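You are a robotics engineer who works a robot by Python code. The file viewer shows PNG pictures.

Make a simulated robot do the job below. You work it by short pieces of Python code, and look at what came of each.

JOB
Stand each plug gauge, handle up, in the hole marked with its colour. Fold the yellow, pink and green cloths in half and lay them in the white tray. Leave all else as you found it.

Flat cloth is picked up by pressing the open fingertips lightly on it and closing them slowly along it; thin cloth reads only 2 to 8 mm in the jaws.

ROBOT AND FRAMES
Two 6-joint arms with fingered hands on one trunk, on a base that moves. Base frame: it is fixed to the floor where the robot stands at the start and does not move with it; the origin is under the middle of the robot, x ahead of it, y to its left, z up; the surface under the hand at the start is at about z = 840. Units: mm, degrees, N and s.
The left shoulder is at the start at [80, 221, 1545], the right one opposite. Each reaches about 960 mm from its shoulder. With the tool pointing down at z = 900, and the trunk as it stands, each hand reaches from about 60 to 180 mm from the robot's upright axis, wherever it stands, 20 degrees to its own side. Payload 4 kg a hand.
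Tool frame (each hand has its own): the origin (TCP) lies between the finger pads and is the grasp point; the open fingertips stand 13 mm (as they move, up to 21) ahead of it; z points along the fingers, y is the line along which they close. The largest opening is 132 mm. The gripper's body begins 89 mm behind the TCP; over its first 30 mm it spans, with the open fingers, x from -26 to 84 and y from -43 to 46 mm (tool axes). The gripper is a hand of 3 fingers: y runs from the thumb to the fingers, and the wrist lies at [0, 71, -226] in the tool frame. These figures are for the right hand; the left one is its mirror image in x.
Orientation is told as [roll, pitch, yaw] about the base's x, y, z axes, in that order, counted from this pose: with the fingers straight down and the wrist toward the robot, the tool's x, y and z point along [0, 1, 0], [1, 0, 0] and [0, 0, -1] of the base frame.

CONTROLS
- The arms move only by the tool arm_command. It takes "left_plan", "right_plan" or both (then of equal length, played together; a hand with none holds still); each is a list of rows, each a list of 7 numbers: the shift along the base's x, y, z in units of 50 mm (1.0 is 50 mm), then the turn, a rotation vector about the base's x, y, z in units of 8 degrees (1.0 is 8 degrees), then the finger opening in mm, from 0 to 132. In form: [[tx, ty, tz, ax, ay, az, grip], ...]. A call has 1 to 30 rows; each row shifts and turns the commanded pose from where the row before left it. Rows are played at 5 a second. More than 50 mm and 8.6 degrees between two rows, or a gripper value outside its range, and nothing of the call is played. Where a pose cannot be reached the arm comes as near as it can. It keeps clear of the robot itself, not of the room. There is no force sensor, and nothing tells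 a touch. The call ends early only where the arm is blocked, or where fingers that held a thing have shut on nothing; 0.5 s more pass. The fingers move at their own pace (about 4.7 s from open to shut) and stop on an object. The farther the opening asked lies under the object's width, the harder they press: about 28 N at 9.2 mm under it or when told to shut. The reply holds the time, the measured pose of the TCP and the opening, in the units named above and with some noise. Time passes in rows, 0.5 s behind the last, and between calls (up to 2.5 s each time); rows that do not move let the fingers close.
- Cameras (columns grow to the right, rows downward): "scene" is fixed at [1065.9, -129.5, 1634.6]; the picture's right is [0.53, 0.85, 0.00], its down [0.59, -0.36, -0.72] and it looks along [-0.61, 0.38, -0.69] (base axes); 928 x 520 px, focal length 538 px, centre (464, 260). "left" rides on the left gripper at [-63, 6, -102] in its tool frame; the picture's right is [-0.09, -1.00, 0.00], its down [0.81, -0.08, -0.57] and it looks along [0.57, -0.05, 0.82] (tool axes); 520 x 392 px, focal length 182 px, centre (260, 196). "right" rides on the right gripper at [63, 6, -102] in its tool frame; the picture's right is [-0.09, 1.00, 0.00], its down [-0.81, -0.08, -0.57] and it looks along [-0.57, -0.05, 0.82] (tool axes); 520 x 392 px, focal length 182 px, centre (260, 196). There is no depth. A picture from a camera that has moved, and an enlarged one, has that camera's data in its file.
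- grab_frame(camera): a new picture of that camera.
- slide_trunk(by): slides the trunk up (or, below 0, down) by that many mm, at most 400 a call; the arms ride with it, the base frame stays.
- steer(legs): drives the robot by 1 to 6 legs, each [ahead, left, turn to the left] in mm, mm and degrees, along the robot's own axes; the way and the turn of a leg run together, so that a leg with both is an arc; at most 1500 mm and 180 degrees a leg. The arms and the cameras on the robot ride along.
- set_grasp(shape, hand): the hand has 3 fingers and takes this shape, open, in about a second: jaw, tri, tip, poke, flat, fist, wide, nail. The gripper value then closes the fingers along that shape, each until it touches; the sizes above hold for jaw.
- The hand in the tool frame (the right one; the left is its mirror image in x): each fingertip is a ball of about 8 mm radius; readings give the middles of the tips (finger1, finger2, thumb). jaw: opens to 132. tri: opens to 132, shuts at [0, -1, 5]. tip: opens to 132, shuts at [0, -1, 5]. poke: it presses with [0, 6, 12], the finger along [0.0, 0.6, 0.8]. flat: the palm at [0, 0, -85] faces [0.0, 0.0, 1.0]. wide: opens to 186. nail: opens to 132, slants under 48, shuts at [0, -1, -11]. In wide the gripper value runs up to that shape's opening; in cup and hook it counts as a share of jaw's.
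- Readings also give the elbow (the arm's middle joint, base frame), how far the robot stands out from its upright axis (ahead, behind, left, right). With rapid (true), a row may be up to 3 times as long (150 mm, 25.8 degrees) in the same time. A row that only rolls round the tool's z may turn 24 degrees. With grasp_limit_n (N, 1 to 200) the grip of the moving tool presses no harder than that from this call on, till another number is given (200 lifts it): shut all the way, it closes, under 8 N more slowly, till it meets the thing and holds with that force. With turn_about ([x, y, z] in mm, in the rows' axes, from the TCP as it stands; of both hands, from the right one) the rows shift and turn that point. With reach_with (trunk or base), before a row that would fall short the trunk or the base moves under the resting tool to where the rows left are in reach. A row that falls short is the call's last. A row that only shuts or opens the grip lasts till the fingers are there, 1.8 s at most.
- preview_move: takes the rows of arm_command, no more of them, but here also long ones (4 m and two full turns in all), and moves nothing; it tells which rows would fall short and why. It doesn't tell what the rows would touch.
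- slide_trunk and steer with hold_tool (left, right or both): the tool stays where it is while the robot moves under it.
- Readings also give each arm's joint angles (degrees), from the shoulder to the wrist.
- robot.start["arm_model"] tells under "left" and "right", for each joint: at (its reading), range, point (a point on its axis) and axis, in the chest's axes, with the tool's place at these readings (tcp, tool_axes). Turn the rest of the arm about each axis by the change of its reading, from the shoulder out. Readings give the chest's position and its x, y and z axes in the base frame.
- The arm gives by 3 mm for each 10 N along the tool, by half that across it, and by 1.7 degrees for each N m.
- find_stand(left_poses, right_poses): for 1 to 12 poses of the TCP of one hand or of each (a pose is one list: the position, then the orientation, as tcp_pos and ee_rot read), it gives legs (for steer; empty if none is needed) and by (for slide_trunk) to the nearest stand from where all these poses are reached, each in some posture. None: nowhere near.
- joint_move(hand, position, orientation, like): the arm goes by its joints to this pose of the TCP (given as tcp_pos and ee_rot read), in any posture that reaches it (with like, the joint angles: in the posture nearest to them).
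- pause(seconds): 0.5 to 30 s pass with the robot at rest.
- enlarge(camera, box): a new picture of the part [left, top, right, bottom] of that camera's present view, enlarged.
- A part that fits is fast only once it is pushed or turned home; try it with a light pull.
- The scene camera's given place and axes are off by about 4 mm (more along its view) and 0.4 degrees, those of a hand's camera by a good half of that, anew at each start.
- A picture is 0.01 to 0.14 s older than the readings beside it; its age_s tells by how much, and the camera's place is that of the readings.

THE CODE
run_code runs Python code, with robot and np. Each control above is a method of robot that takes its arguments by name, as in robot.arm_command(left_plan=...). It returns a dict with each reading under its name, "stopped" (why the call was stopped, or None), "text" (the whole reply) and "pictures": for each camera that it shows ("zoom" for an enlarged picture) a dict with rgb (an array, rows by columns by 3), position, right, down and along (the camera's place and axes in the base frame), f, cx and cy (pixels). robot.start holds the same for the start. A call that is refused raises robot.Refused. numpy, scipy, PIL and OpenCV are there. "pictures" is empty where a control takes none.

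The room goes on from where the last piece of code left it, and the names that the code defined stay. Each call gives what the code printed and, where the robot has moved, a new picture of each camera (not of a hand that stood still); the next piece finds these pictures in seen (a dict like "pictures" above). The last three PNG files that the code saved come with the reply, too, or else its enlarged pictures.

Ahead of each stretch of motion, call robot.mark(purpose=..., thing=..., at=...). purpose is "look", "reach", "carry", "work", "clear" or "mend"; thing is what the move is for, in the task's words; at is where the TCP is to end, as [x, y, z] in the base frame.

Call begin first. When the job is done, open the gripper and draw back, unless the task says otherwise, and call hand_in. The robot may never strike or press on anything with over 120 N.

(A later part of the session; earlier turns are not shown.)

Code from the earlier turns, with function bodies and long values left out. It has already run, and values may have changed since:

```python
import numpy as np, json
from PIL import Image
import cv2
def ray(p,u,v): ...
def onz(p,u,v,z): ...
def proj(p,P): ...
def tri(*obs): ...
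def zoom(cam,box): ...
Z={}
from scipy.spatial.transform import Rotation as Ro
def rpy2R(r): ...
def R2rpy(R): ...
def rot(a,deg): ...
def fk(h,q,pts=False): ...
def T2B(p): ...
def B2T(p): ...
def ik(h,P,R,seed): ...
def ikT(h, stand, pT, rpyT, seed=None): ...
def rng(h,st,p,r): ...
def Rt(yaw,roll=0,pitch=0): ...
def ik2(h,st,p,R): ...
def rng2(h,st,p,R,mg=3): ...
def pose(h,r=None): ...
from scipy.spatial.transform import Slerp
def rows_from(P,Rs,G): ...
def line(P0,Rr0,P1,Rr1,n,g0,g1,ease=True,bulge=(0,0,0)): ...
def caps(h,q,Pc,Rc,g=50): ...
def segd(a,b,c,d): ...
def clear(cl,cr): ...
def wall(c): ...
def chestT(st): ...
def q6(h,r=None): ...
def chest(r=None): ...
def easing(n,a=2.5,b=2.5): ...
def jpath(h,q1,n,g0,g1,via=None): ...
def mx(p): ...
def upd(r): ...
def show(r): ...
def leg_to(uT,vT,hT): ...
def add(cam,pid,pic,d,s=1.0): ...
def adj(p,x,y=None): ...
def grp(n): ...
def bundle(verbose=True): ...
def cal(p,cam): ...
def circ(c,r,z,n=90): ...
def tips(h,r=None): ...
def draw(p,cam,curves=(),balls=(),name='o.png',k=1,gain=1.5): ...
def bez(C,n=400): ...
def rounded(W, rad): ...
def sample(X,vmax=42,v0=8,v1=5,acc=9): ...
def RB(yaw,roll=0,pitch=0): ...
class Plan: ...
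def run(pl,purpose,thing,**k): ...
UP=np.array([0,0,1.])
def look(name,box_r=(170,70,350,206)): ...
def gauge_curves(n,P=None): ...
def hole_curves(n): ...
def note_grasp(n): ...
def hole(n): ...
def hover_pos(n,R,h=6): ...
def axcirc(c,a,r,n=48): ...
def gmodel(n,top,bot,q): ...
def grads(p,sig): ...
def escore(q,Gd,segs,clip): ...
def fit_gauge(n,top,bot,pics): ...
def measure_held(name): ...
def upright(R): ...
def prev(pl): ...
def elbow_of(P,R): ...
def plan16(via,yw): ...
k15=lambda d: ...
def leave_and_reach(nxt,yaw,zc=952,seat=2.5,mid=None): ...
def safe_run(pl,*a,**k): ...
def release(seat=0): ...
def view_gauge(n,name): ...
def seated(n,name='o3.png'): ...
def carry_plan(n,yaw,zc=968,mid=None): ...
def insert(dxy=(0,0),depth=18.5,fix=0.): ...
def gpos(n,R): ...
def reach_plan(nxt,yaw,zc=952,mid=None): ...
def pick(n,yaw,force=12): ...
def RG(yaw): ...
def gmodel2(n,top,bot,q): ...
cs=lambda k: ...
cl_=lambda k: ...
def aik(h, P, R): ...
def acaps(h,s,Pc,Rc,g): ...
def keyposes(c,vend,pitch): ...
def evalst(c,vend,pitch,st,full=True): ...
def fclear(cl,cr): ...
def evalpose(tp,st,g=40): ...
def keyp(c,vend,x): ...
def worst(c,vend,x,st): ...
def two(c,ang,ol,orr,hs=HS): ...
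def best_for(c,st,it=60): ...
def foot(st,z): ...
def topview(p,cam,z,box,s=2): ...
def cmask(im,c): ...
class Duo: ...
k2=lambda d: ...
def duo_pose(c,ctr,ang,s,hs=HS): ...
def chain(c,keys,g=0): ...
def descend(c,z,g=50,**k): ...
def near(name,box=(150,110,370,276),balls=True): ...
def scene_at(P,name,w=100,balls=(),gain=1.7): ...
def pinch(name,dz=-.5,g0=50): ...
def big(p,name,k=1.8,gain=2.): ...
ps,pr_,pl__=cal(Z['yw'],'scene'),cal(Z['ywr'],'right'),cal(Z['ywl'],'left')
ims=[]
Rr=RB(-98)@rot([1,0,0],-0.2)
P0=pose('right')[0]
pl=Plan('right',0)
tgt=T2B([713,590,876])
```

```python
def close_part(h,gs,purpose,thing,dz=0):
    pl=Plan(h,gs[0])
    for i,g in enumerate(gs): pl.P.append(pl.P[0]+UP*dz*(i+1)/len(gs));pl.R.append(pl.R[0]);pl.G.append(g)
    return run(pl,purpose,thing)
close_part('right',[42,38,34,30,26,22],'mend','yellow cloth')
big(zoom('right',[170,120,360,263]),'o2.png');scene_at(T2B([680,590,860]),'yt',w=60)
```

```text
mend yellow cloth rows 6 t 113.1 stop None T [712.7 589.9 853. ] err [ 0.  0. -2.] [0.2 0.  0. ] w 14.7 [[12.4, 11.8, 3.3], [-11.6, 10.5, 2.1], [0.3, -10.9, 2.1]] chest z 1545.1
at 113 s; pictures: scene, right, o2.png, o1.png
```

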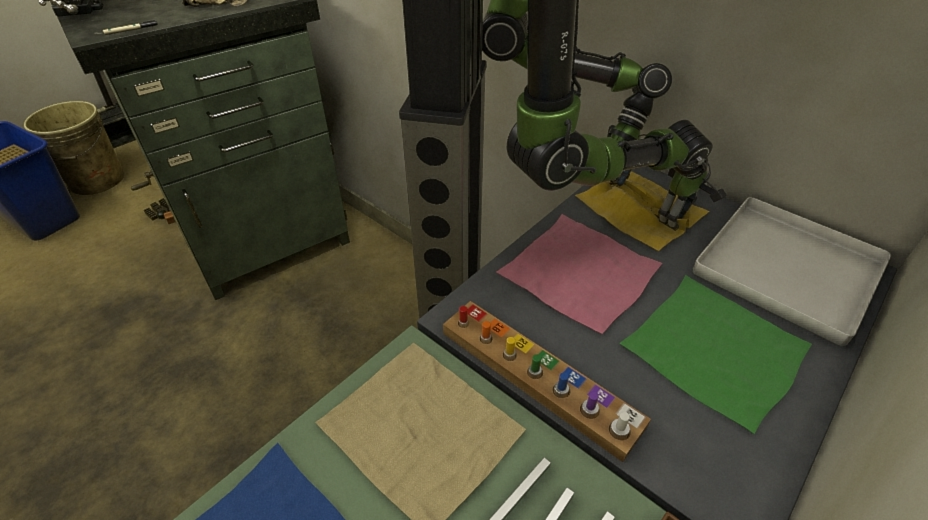

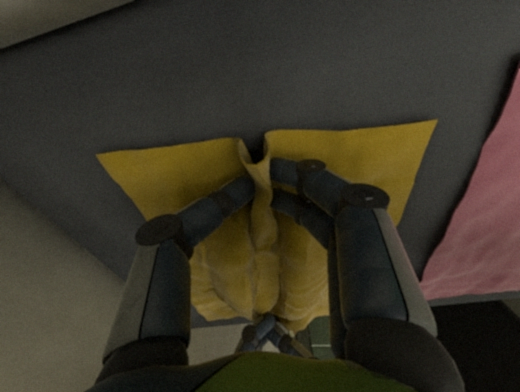

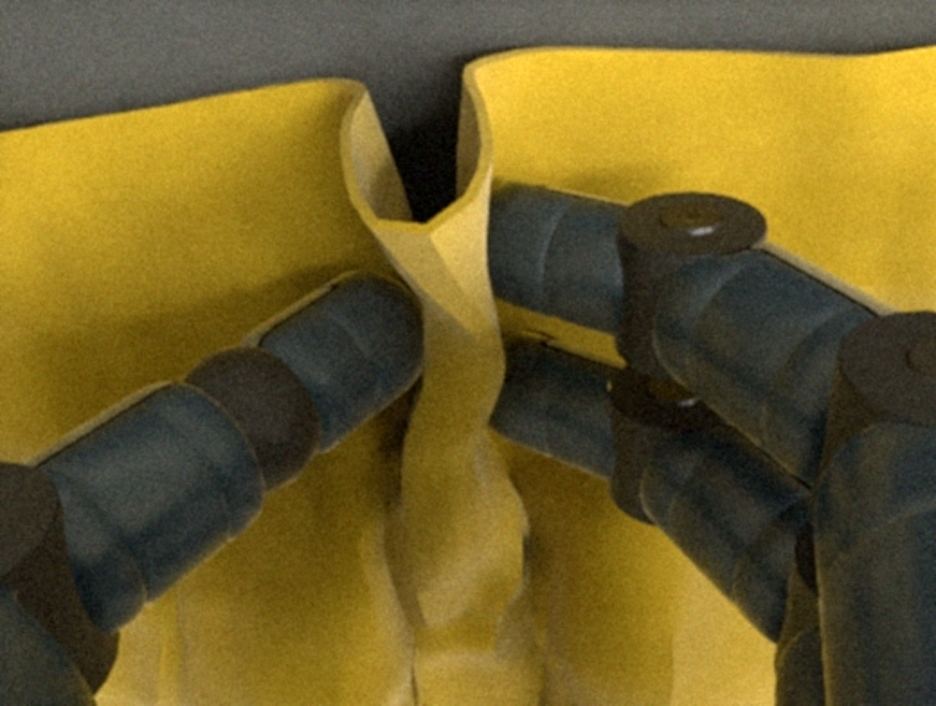

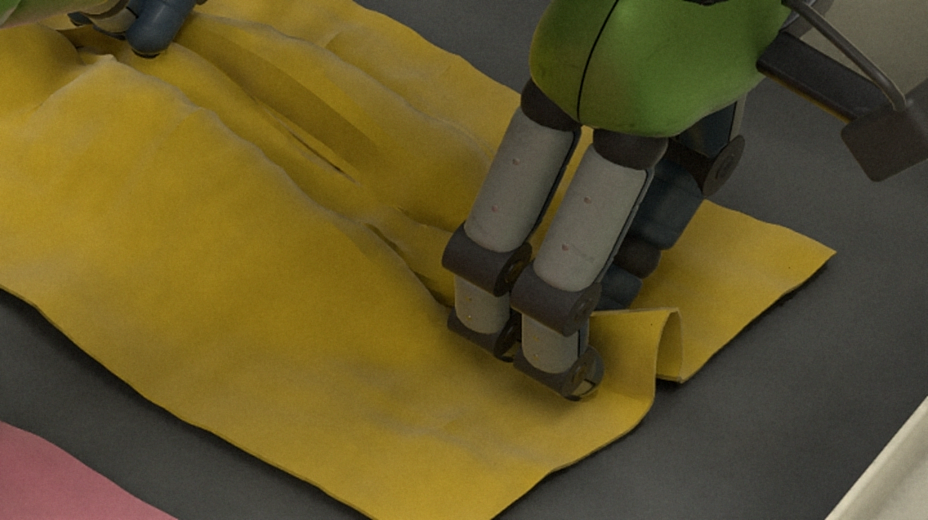

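```python
close_part('right',[15,9,3],'mend','yellow cloth')
big(zoom('right',[170,120,360,263]),'o2.png');scene_at(T2B([640,590,860]),'yt',w=70);big(zoom('left',[170,110,350,246]),'o3.png')
```

```text
mend yellow cloth rows 3 t 115.7 stop None T [712.9 590.1 853.4] err [0.1 0.2 0.4] [-0.1 -0.   0. ] w 5.8 [[12.3, 7.5, 3.7], [-11.8, 7.6, 4.4], [0.3, -5.1, 0.2]] chest z 1545.1
at 116 s; pictures: scene, right, o2.png, o1.png, o3.png
```

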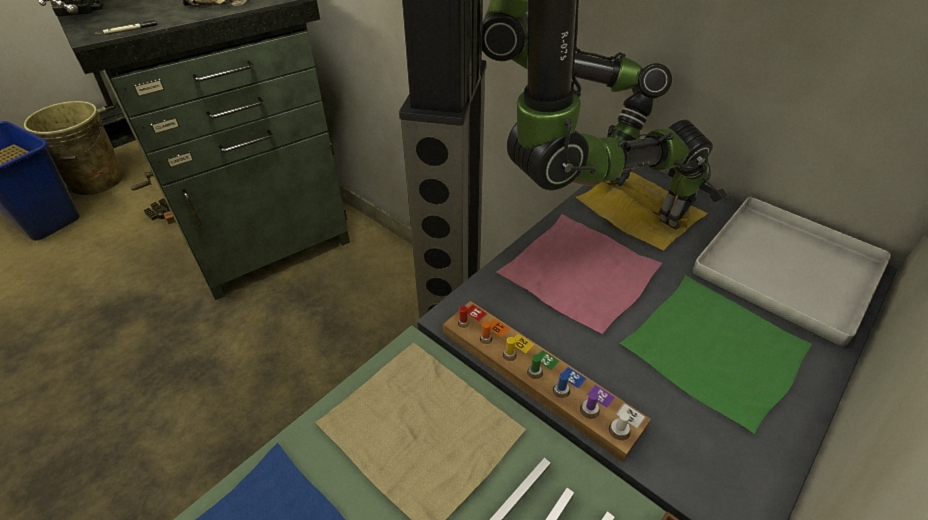

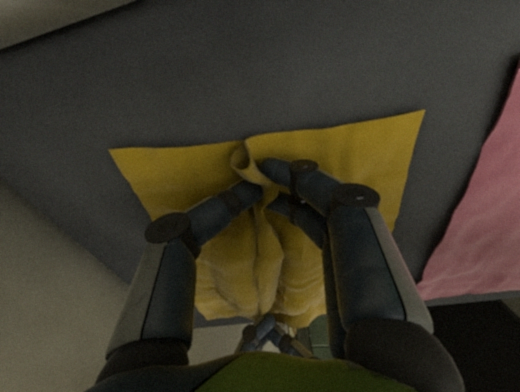

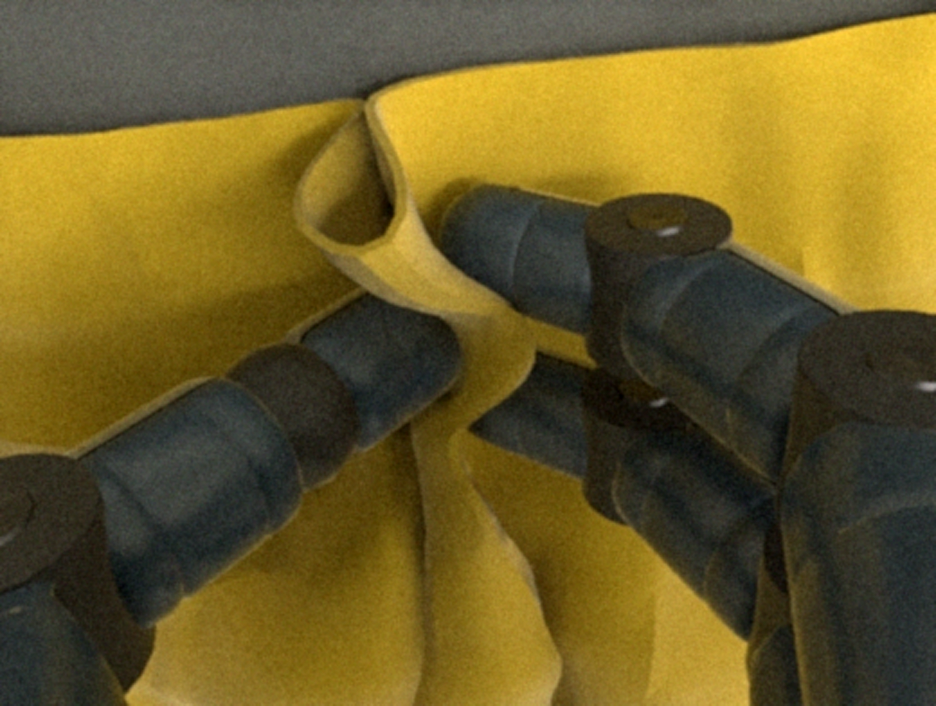

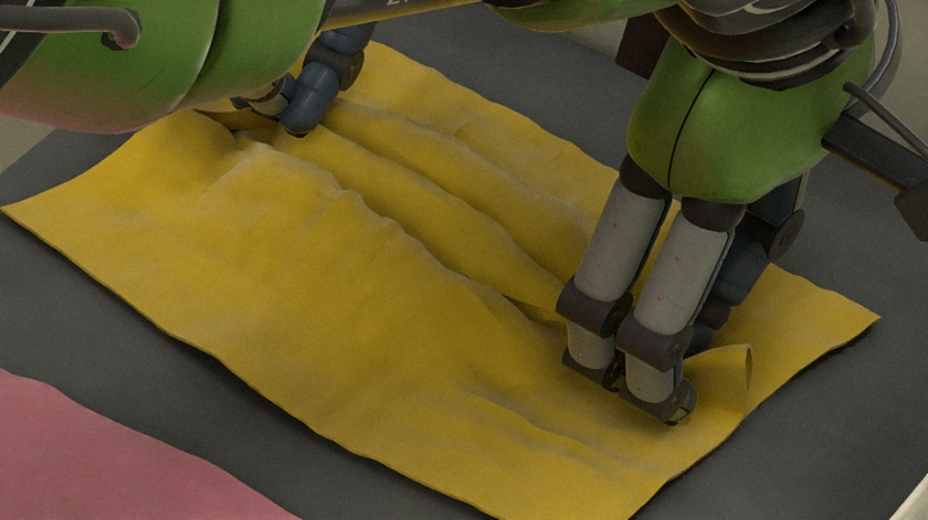

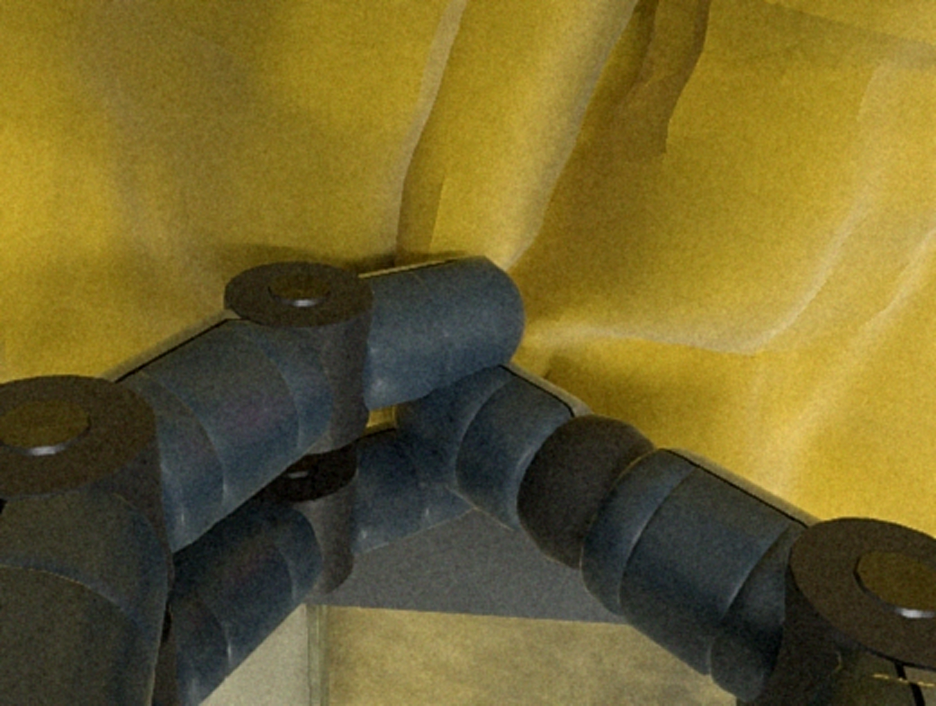

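```python
pl=Plan('left',0);P0=pl.P[0];R0_=pl.R[0];Rl=RB(90-7)@rot([1,0,0],-0.4)
for i,(dz,g) in enumerate([(6,0),(13,20),(18,36),(20,36),(20,36)]):
    t=min(1,(i+1)/4);pl.P.append(P0+UP*dz);pl.R.append(Slerp([0,1],Ro.from_matrix([R0_,Rl]))(t).as_matrix());pl.G.append(g)
r=safe_run(pl,'mend','yellow cloth')
Z['m_r']=zoom('right',[200,240,340,346]);big(Z['m_r'],'o2.png');Z['m_s']=zoom('scene',[575,165,675,221]);big(Z['m_s'],'o1.png',k=1.2,gain=1.8);Z['m_l']=zoom('left',[140,40,400,236]);big(Z['m_l'],'o3.png')
```

```text
mend yellow cloth rows 5 t 117.4 stop None T [543.2 616.5 891.4] err [ 0.   0.5 -0.1] [0.2 0.  0.2] w 35.2 [[-11.9, 24.9, 5.0], [12.6, 25.9, 5.5], [0.5, -26.6, 4.4]] chest z 1545.1
at 117 s; pictures: scene, right, left, o2.png, o1.png, o3.png
```

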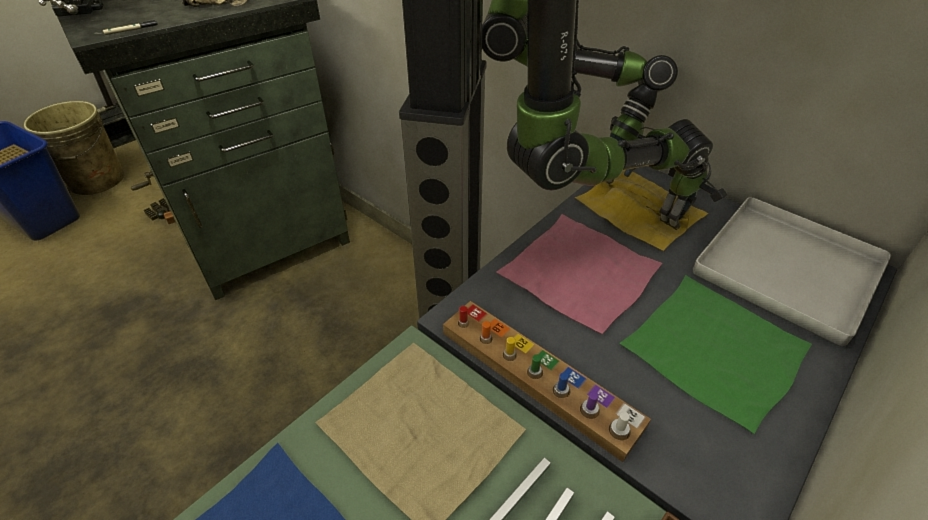

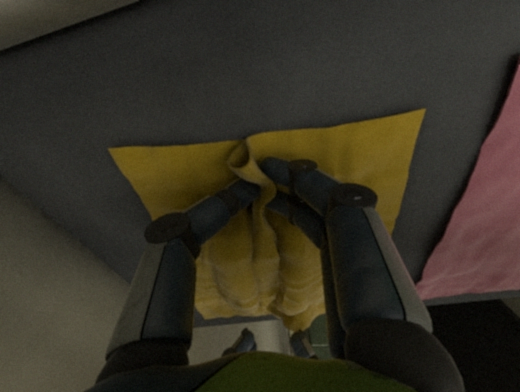

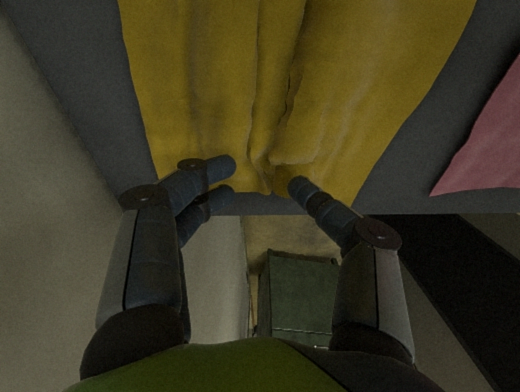

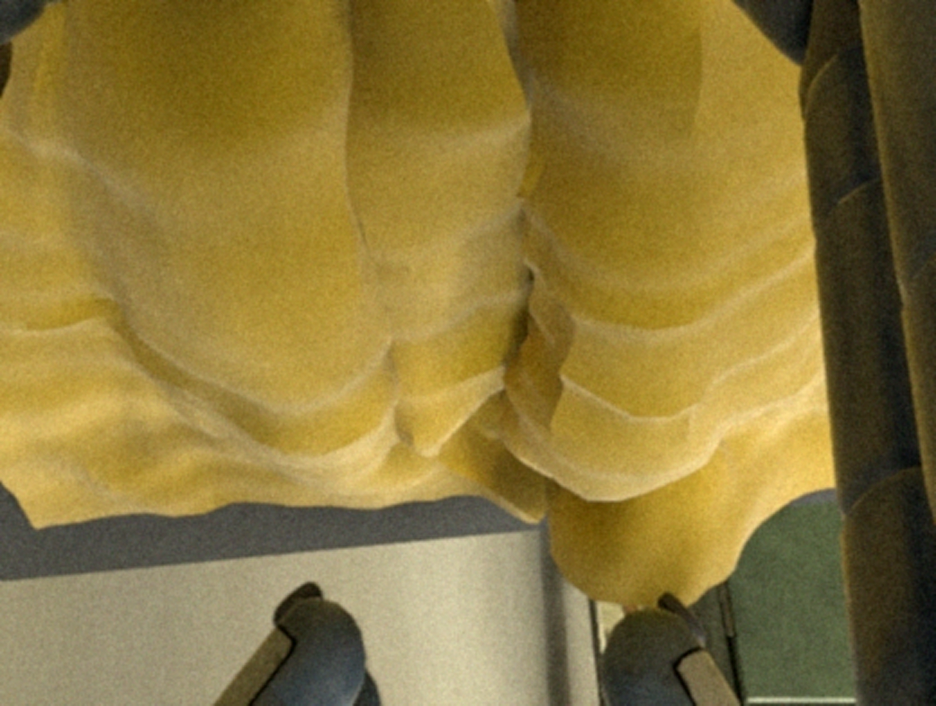

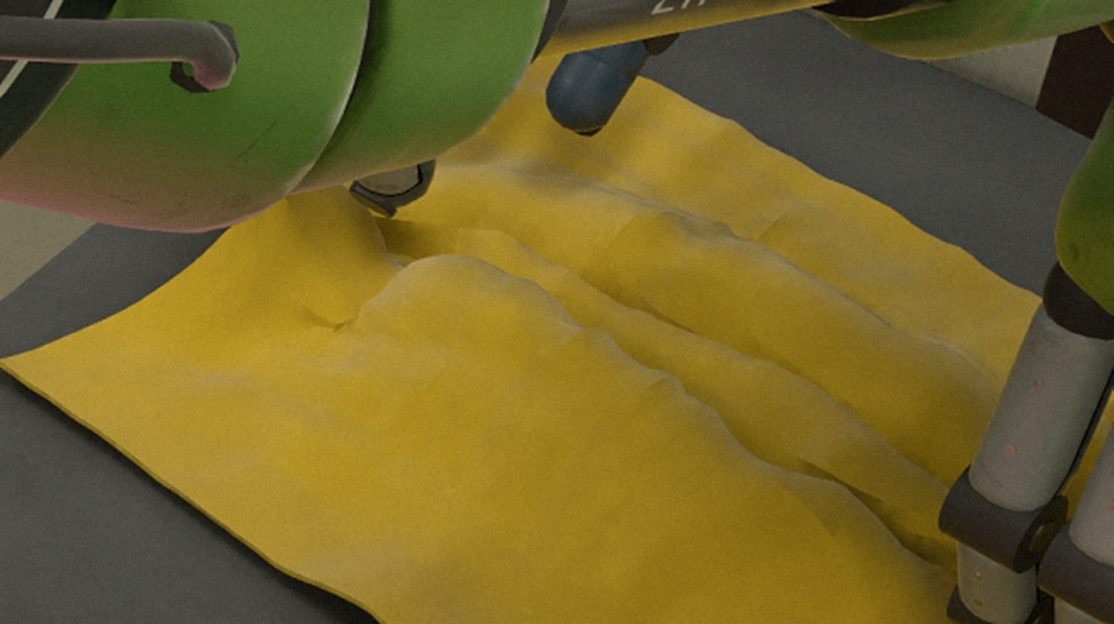

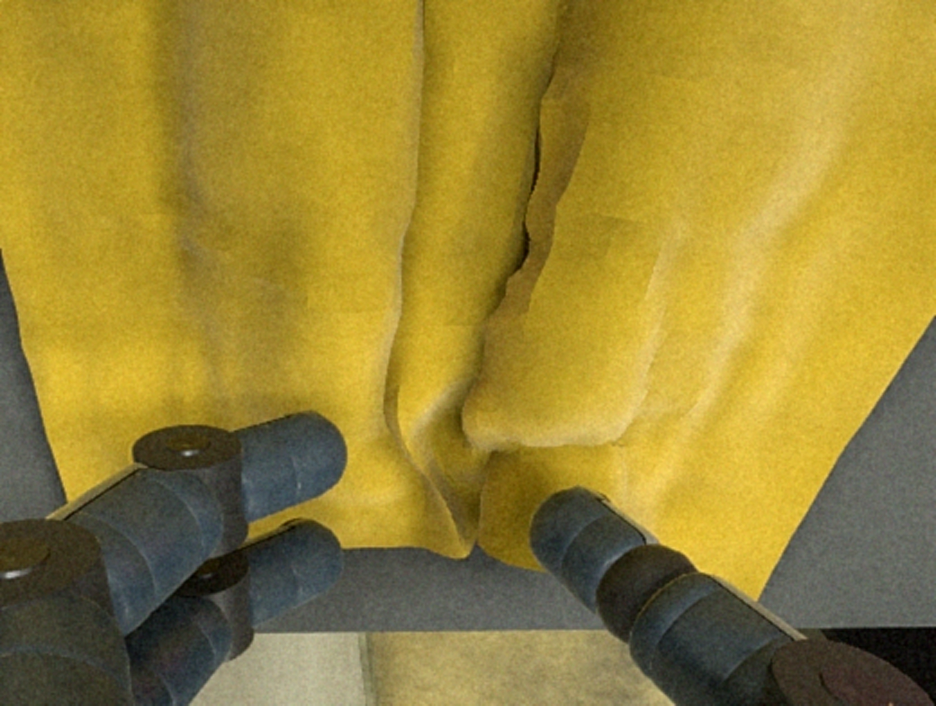

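```python
d=Duo(36,3);Pl,Rl=pose('left');Pr,Rr=pose('right')
zs=[4,10,19,31,45,59,71,80,85]
for i,z in enumerate(zs):
    t=z/85;d.add('right',Pr+UP*z+T2B([4,8,0])*t,Rr,3);d.add('left',Pl+UP*30*t+T2B([6,-6,0])*t,Rl,36+10*min(1,t*3))
print(d.check());d.run('mend','yellow cloth')
Z['m_r']=zoom('right',[130,120,400,346]);big(Z['m_r'],'o2.png');Z['m_s']=zoom('scene',[565,155,735,251]);big(Z['m_s'],'o1.png',k=1.2,gain=1.8);Z['m_l']=zoom('left',[110,0,420,236]);big(Z['m_l'],'o3.png')
```

```text
{'n': 9, 'steps': [array([5.1, 0. ]), array([14.1,  0. ])], 'lj6': (11, 9), 'rj7': (22, 9), 'arms': (37, 7), 'wall': (37, 1)}
mend yellow cloth t 119.7 stop None chest [283.5, 446.8, 1545.1]
  left T [549.4 610.  921. ] err [ 0.2 -0.5 -0.4] [-0.   0.1  0. ] w 45.3 [[-11.8, 30.6, 5.3], [12.3, 31.0, 4.9], [-0.6, -31.0, 3.6]]
  right T [717.6 597.9 936.7] err [ 0.6 -0.4 -2.6] [0. 0. 0.] w 1.8 [[11.8, 9.2, 4.8], [-11.7, 8.7, 5.2], [-1.0, -7.8, 4.0]]
at 120 s; pictures: scene, right, left, o2.png, o1.png, o3.png
```

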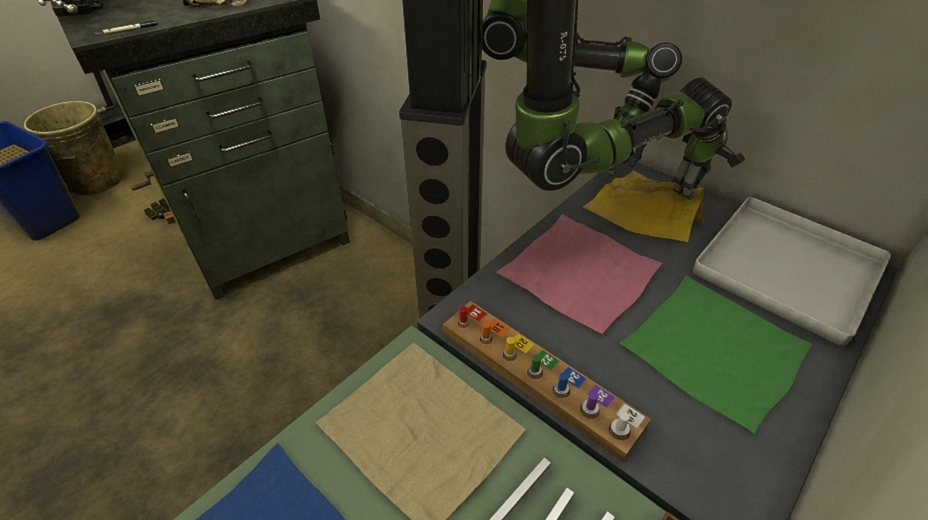

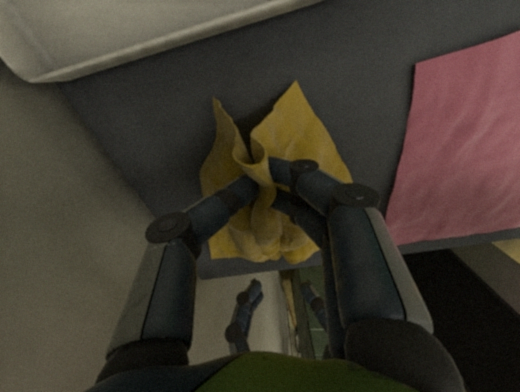

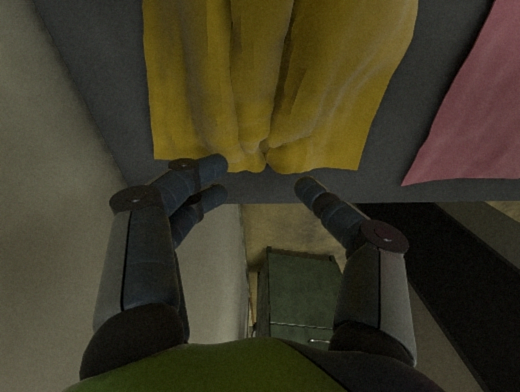

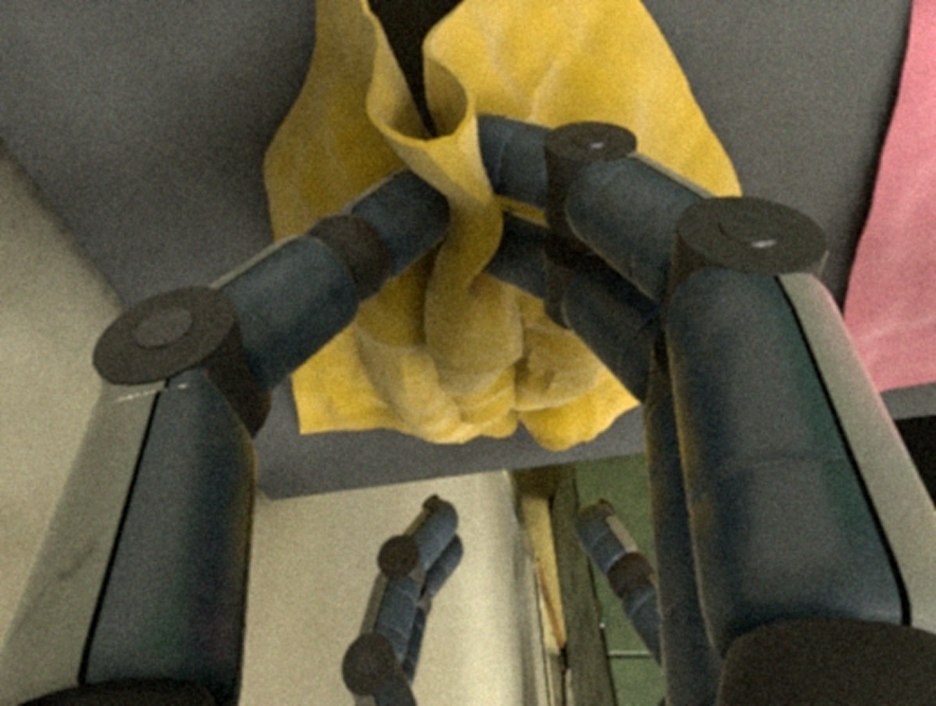

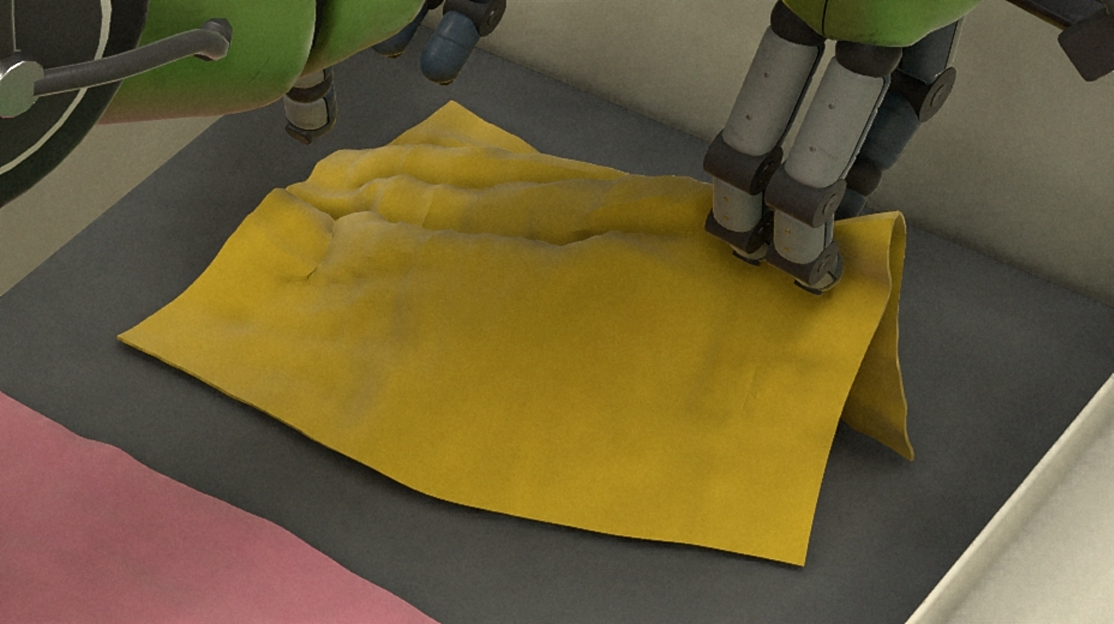

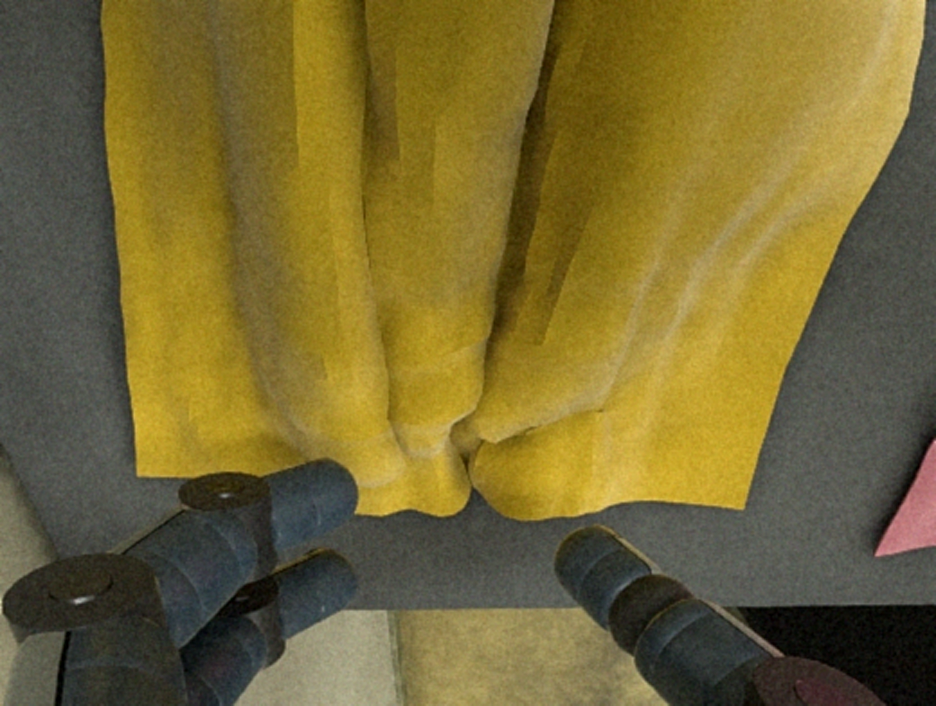

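```python
Z['k_r']=zoom('right',[222,220,309,286]);big(Z['k_r'],'o2.png');Z['k_s']=zoom('scene',[590,165,650,199]);big(Z['k_s'],'o1.png',k=1.1,gain=1.8);Z['k_l']=zoom('left',[222,112,309,178]);big(Z['k_l'],'o3.png')
```

```text
at 120 s; pictures: o2.png, o1.png, o3.png
```

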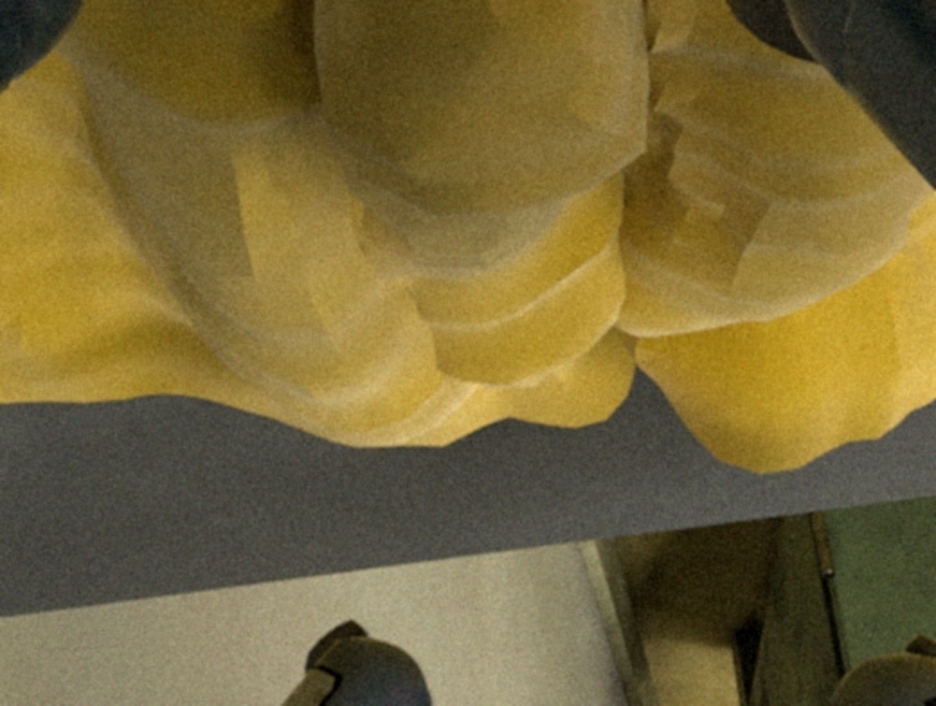

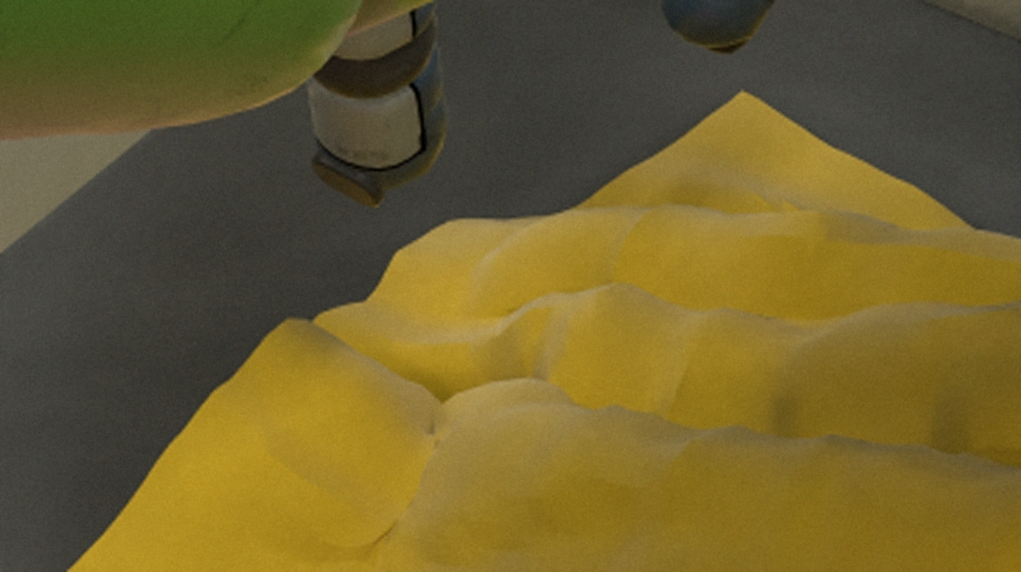

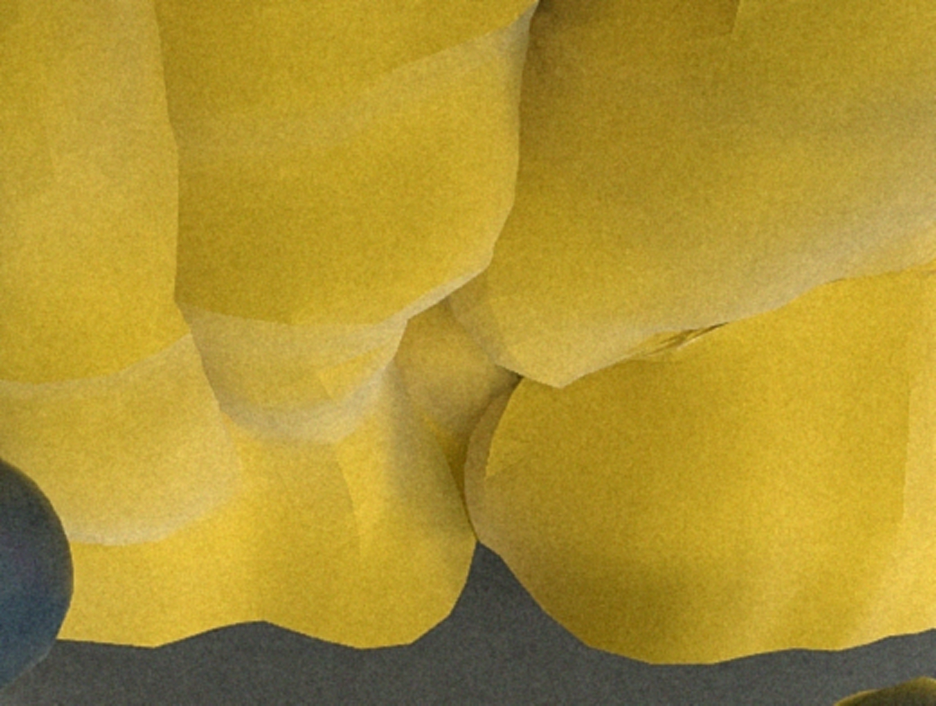

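```python
X,e=tri((cal(Z['k_l'],'left'),440/1.8,330/1.8),(cal(Z['k_s'],'scene'),435/1.1,405/1.1),(cal(Z['k_r'],'right'),625/1.8,330/1.8));K=B2T(X);print(K,e)
pl__=cal(Z['m_l'],'left')
print('y1,y4',B2T(onz(pl__,137/1.8,476/1.8,844)),B2T(onz(pl__,745/1.8,509/1.8,844)),'near edge mid',B2T(onz(pl__,465/1.8,500/1.8,850)))
ps=cal(Z['m_s'],'scene');print(B2T(onz(ps,451/1.2,100/1.2,844)),B2T(onz(ps,117/1.2,337/1.2,844)),B2T(onz(ps,804/1.2,566/1.2,844)),B2T(onz(ps,913/1.2,459/1.2,844)))
```

```text
[554.3 606.6 857.2] [array([14. , 26.7]), array([18.5,  0.3]), array([-4.7, -8.5])]
y1,y4 [539.2 724.3 844. ] [521.5 506.2 844. ] near edge mid [530.3 608.1 850. ]
[539.  724.7 844. ] [521.3 508.2 844. ] [764.9 553.4 844. ] [769.1 631.8 844. ]
at 120 s; pictures: none, as the robot has not moved
```

```python
Rl=RB(90-4)@rot([1,0,0],-0.3);Pr,Rr=pose('right')
d=Duo(46,3);Pl=pose('left')[0];tl=T2B([557,610,0]);tr=T2B([712,598,905]);sl=Slerp([0,1],Ro.from_matrix([pose('left')[1],Rl]))
zs=[914,900,886,874,865,859,855.5,852.8];gs=[40,34,30,30,30,30,30,30]
for i,(z,g) in enumerate(zip(zs,gs)):
    t=min(1,(i+1)/3);d.add('left',np.r_[(Pl+(tl-Pl)*t)[:2],z],sl(t).as_matrix(),g);s=min(1,(i+1)/6);d.add('right',Pr+(tr-Pr)*s,Rr,3)
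print(d.check());d.run('mend','yellow cloth')
def views(n,sbox=(565,155,735,251),lbox=(110,60,420,296),rbox=(130,120,400,346)):
    Z[n+'s']=zoom('scene',list(sbox));big(Z[n+'s'],'o1.png',k=1.2,gain=1.8);Z[n+'r']=zoom('right',list(rbox));big(Z[n+'r'],'o2.png',k=1.6);Z[n+'l']=zoom('left',list(lbox));big(Z[n+'l'],'o3.png',k=1.6)
views('m2')
```

```text
{'n': 8, 'steps': [array([14.2,  0.9]), array([5.4, 0. ])], 'lj6': (12, 0), 'rj7': (22, 0), 'arms': (34, 3), 'wall': (42, 8)}
mend yellow cloth t 122.0 stop None chest [283.2, 446.4, 1545.2]
  left T [556.6 609.9 855. ] err [-0.4 -0.1  2.2] [-0.2 -0.3 -0.2] w 29.4 [[-10.9, 23.5, 4.4], [11.4, 22.5, 5.3], [-0.6, -22.6, 3.8]]
  right T [711.7 598.2 905.6] err [-0.3  0.2  0.6] [0. 0. 0.] w 1.8 [[11.8, 9.2, 4.8], [-11.7, 8.7, 5.2], [-1.0, -7.8, 4.0]]
at 122 s; pictures: scene, right, left, o1.png, o2.png, o3.png
```

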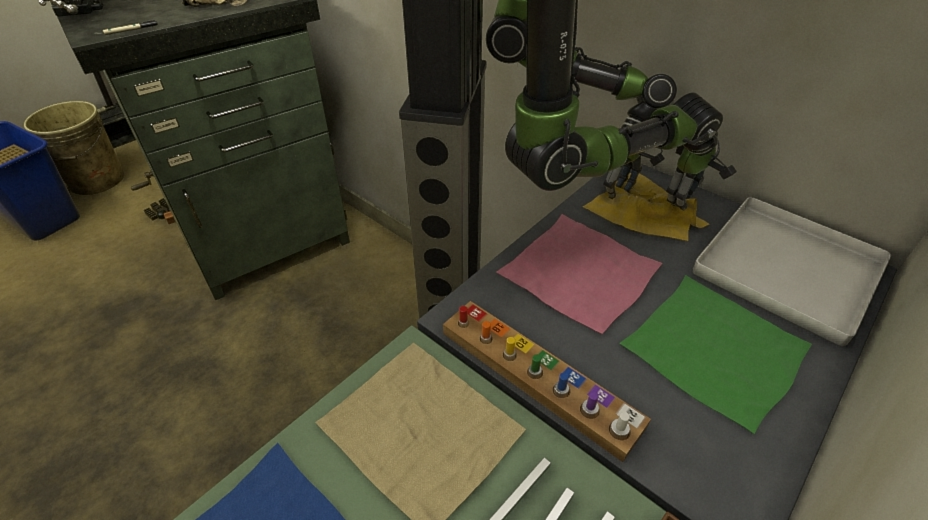

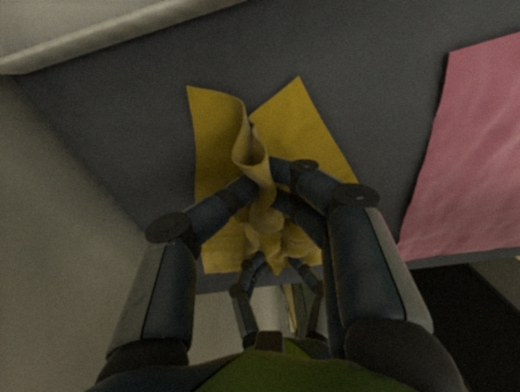

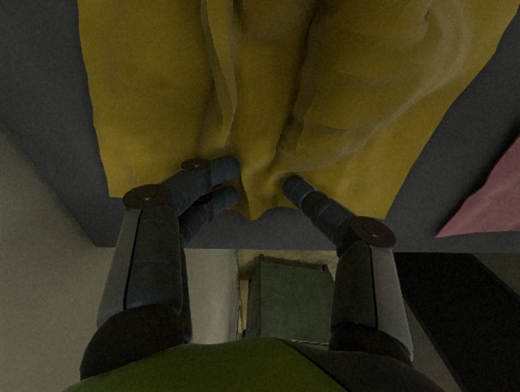

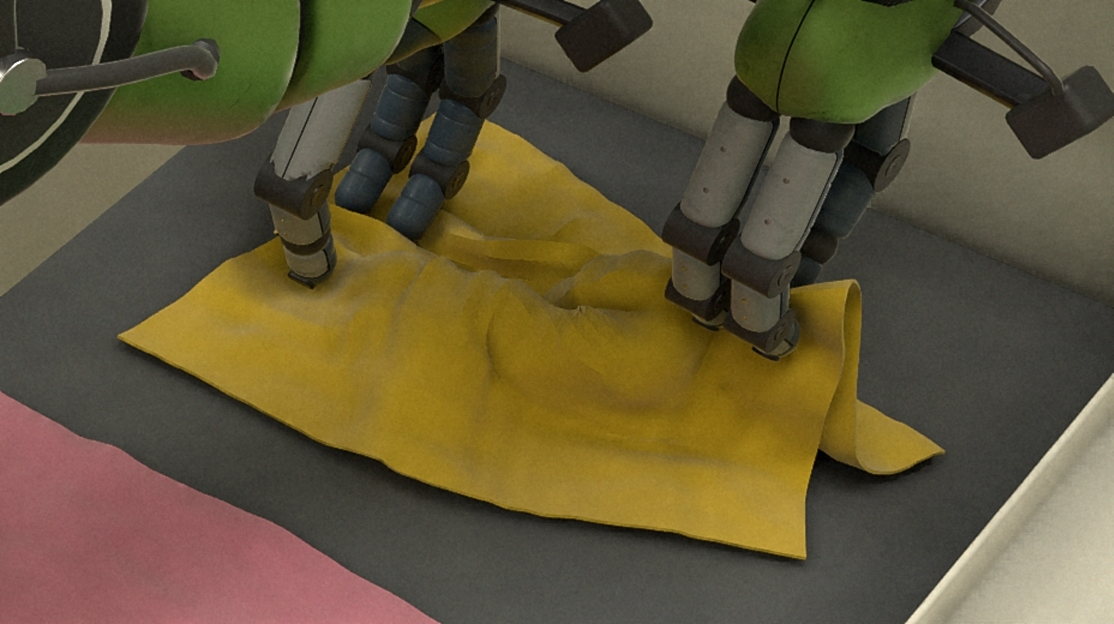

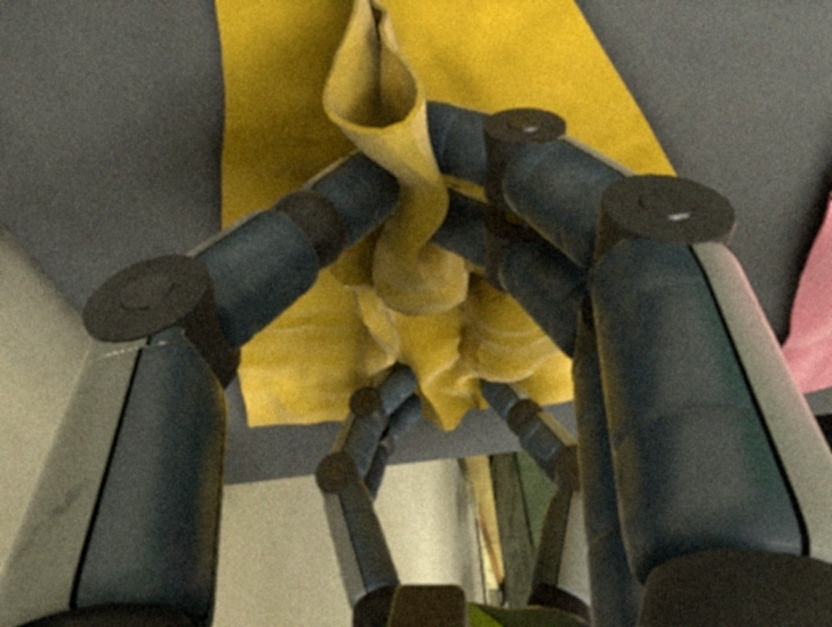

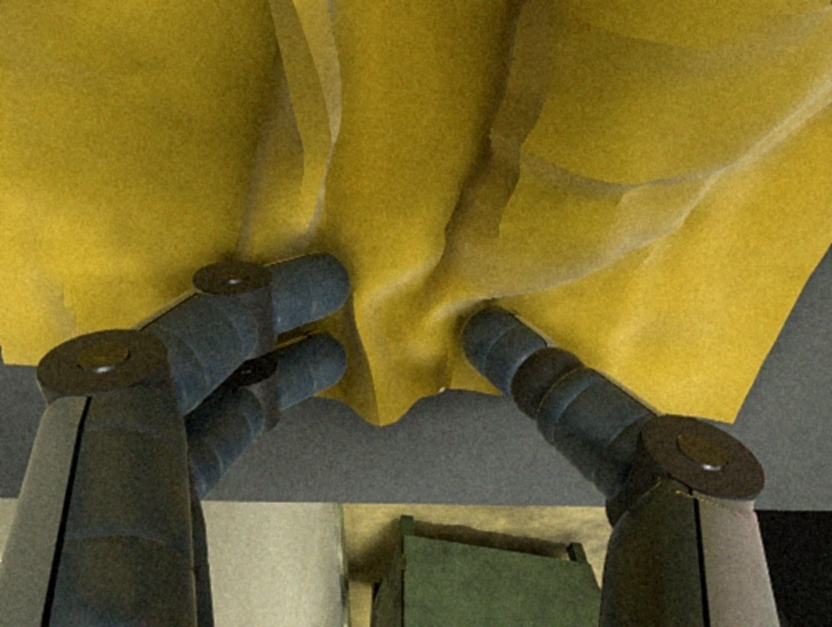

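```python
close_part('left',[35,40,45,50],'mend','yellow cloth');views('m3')
```

```text
mend yellow cloth rows 4 t 123.9 stop None T [556.8 610.5 853.2] err [ 0.   0.6 -1.8] [0.1 0.1 0.1] w 37.3 [[-12.2, 22.0, 1.6], [12.0, 20.2, 1.6], [-0.3, -18.7, -0.2]] chest z 1545.0
at 125 s; pictures: scene, left, o1.png, o2.png, o3.png
```

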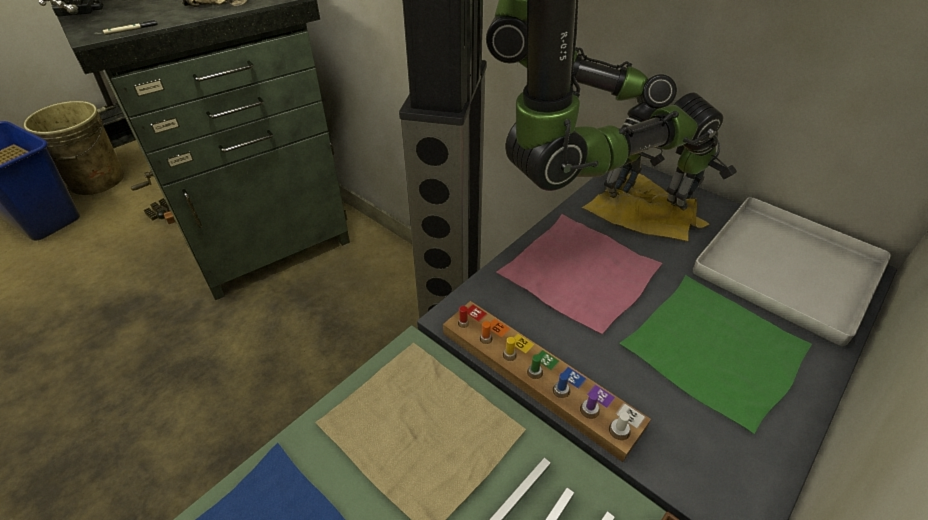

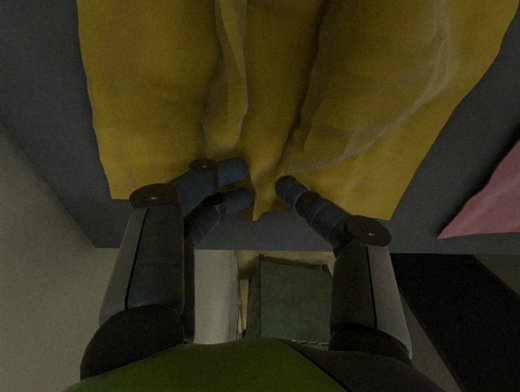

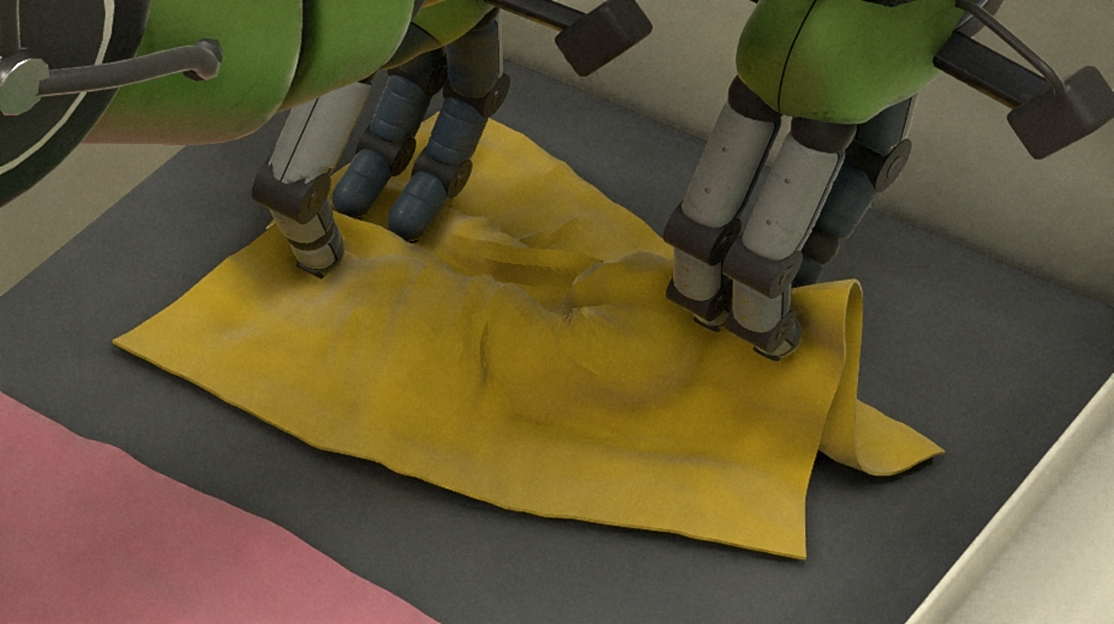

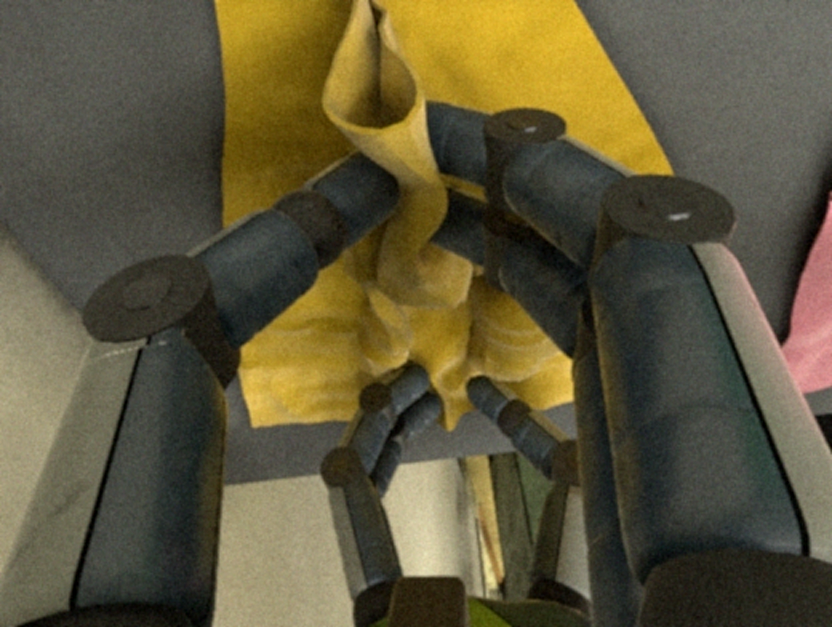

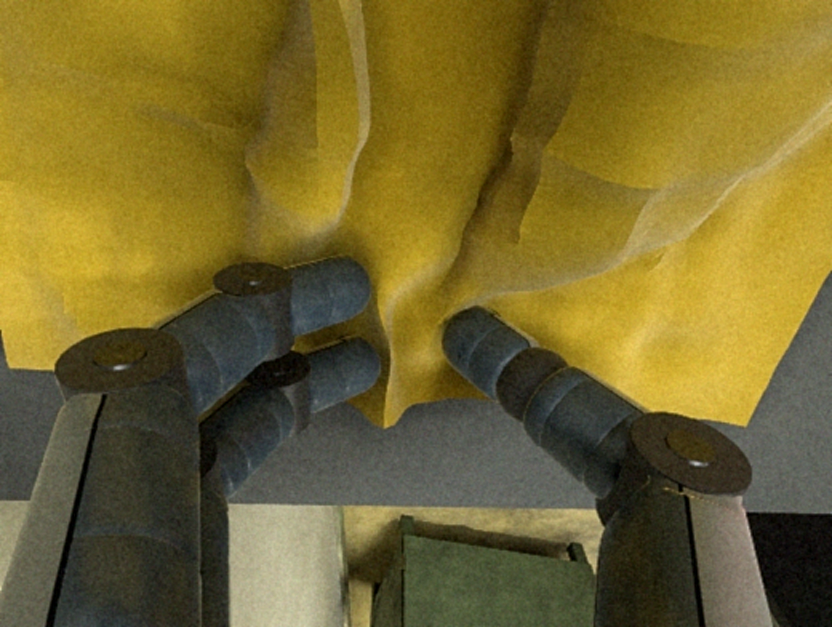

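```python
close_part('left',[44,38,33,28,23,18,13,8,3],'mend','yellow cloth');views('m4',lbox=(160,100,370,258))
```

```text
mend yellow cloth rows 9 t 129.0 stop None T [556.7 610.1 853.4] err [ 0.  -0.4  0.2] [-0.1 -0.   0. ] w 8.3 [[-11.8, 6.5, 3.0], [12.0, 7.4, 3.7], [-0.3, -4.4, -0.4]] chest z 1545.1
at 129 s; pictures: scene, left, o1.png, o2.png, o3.png
```

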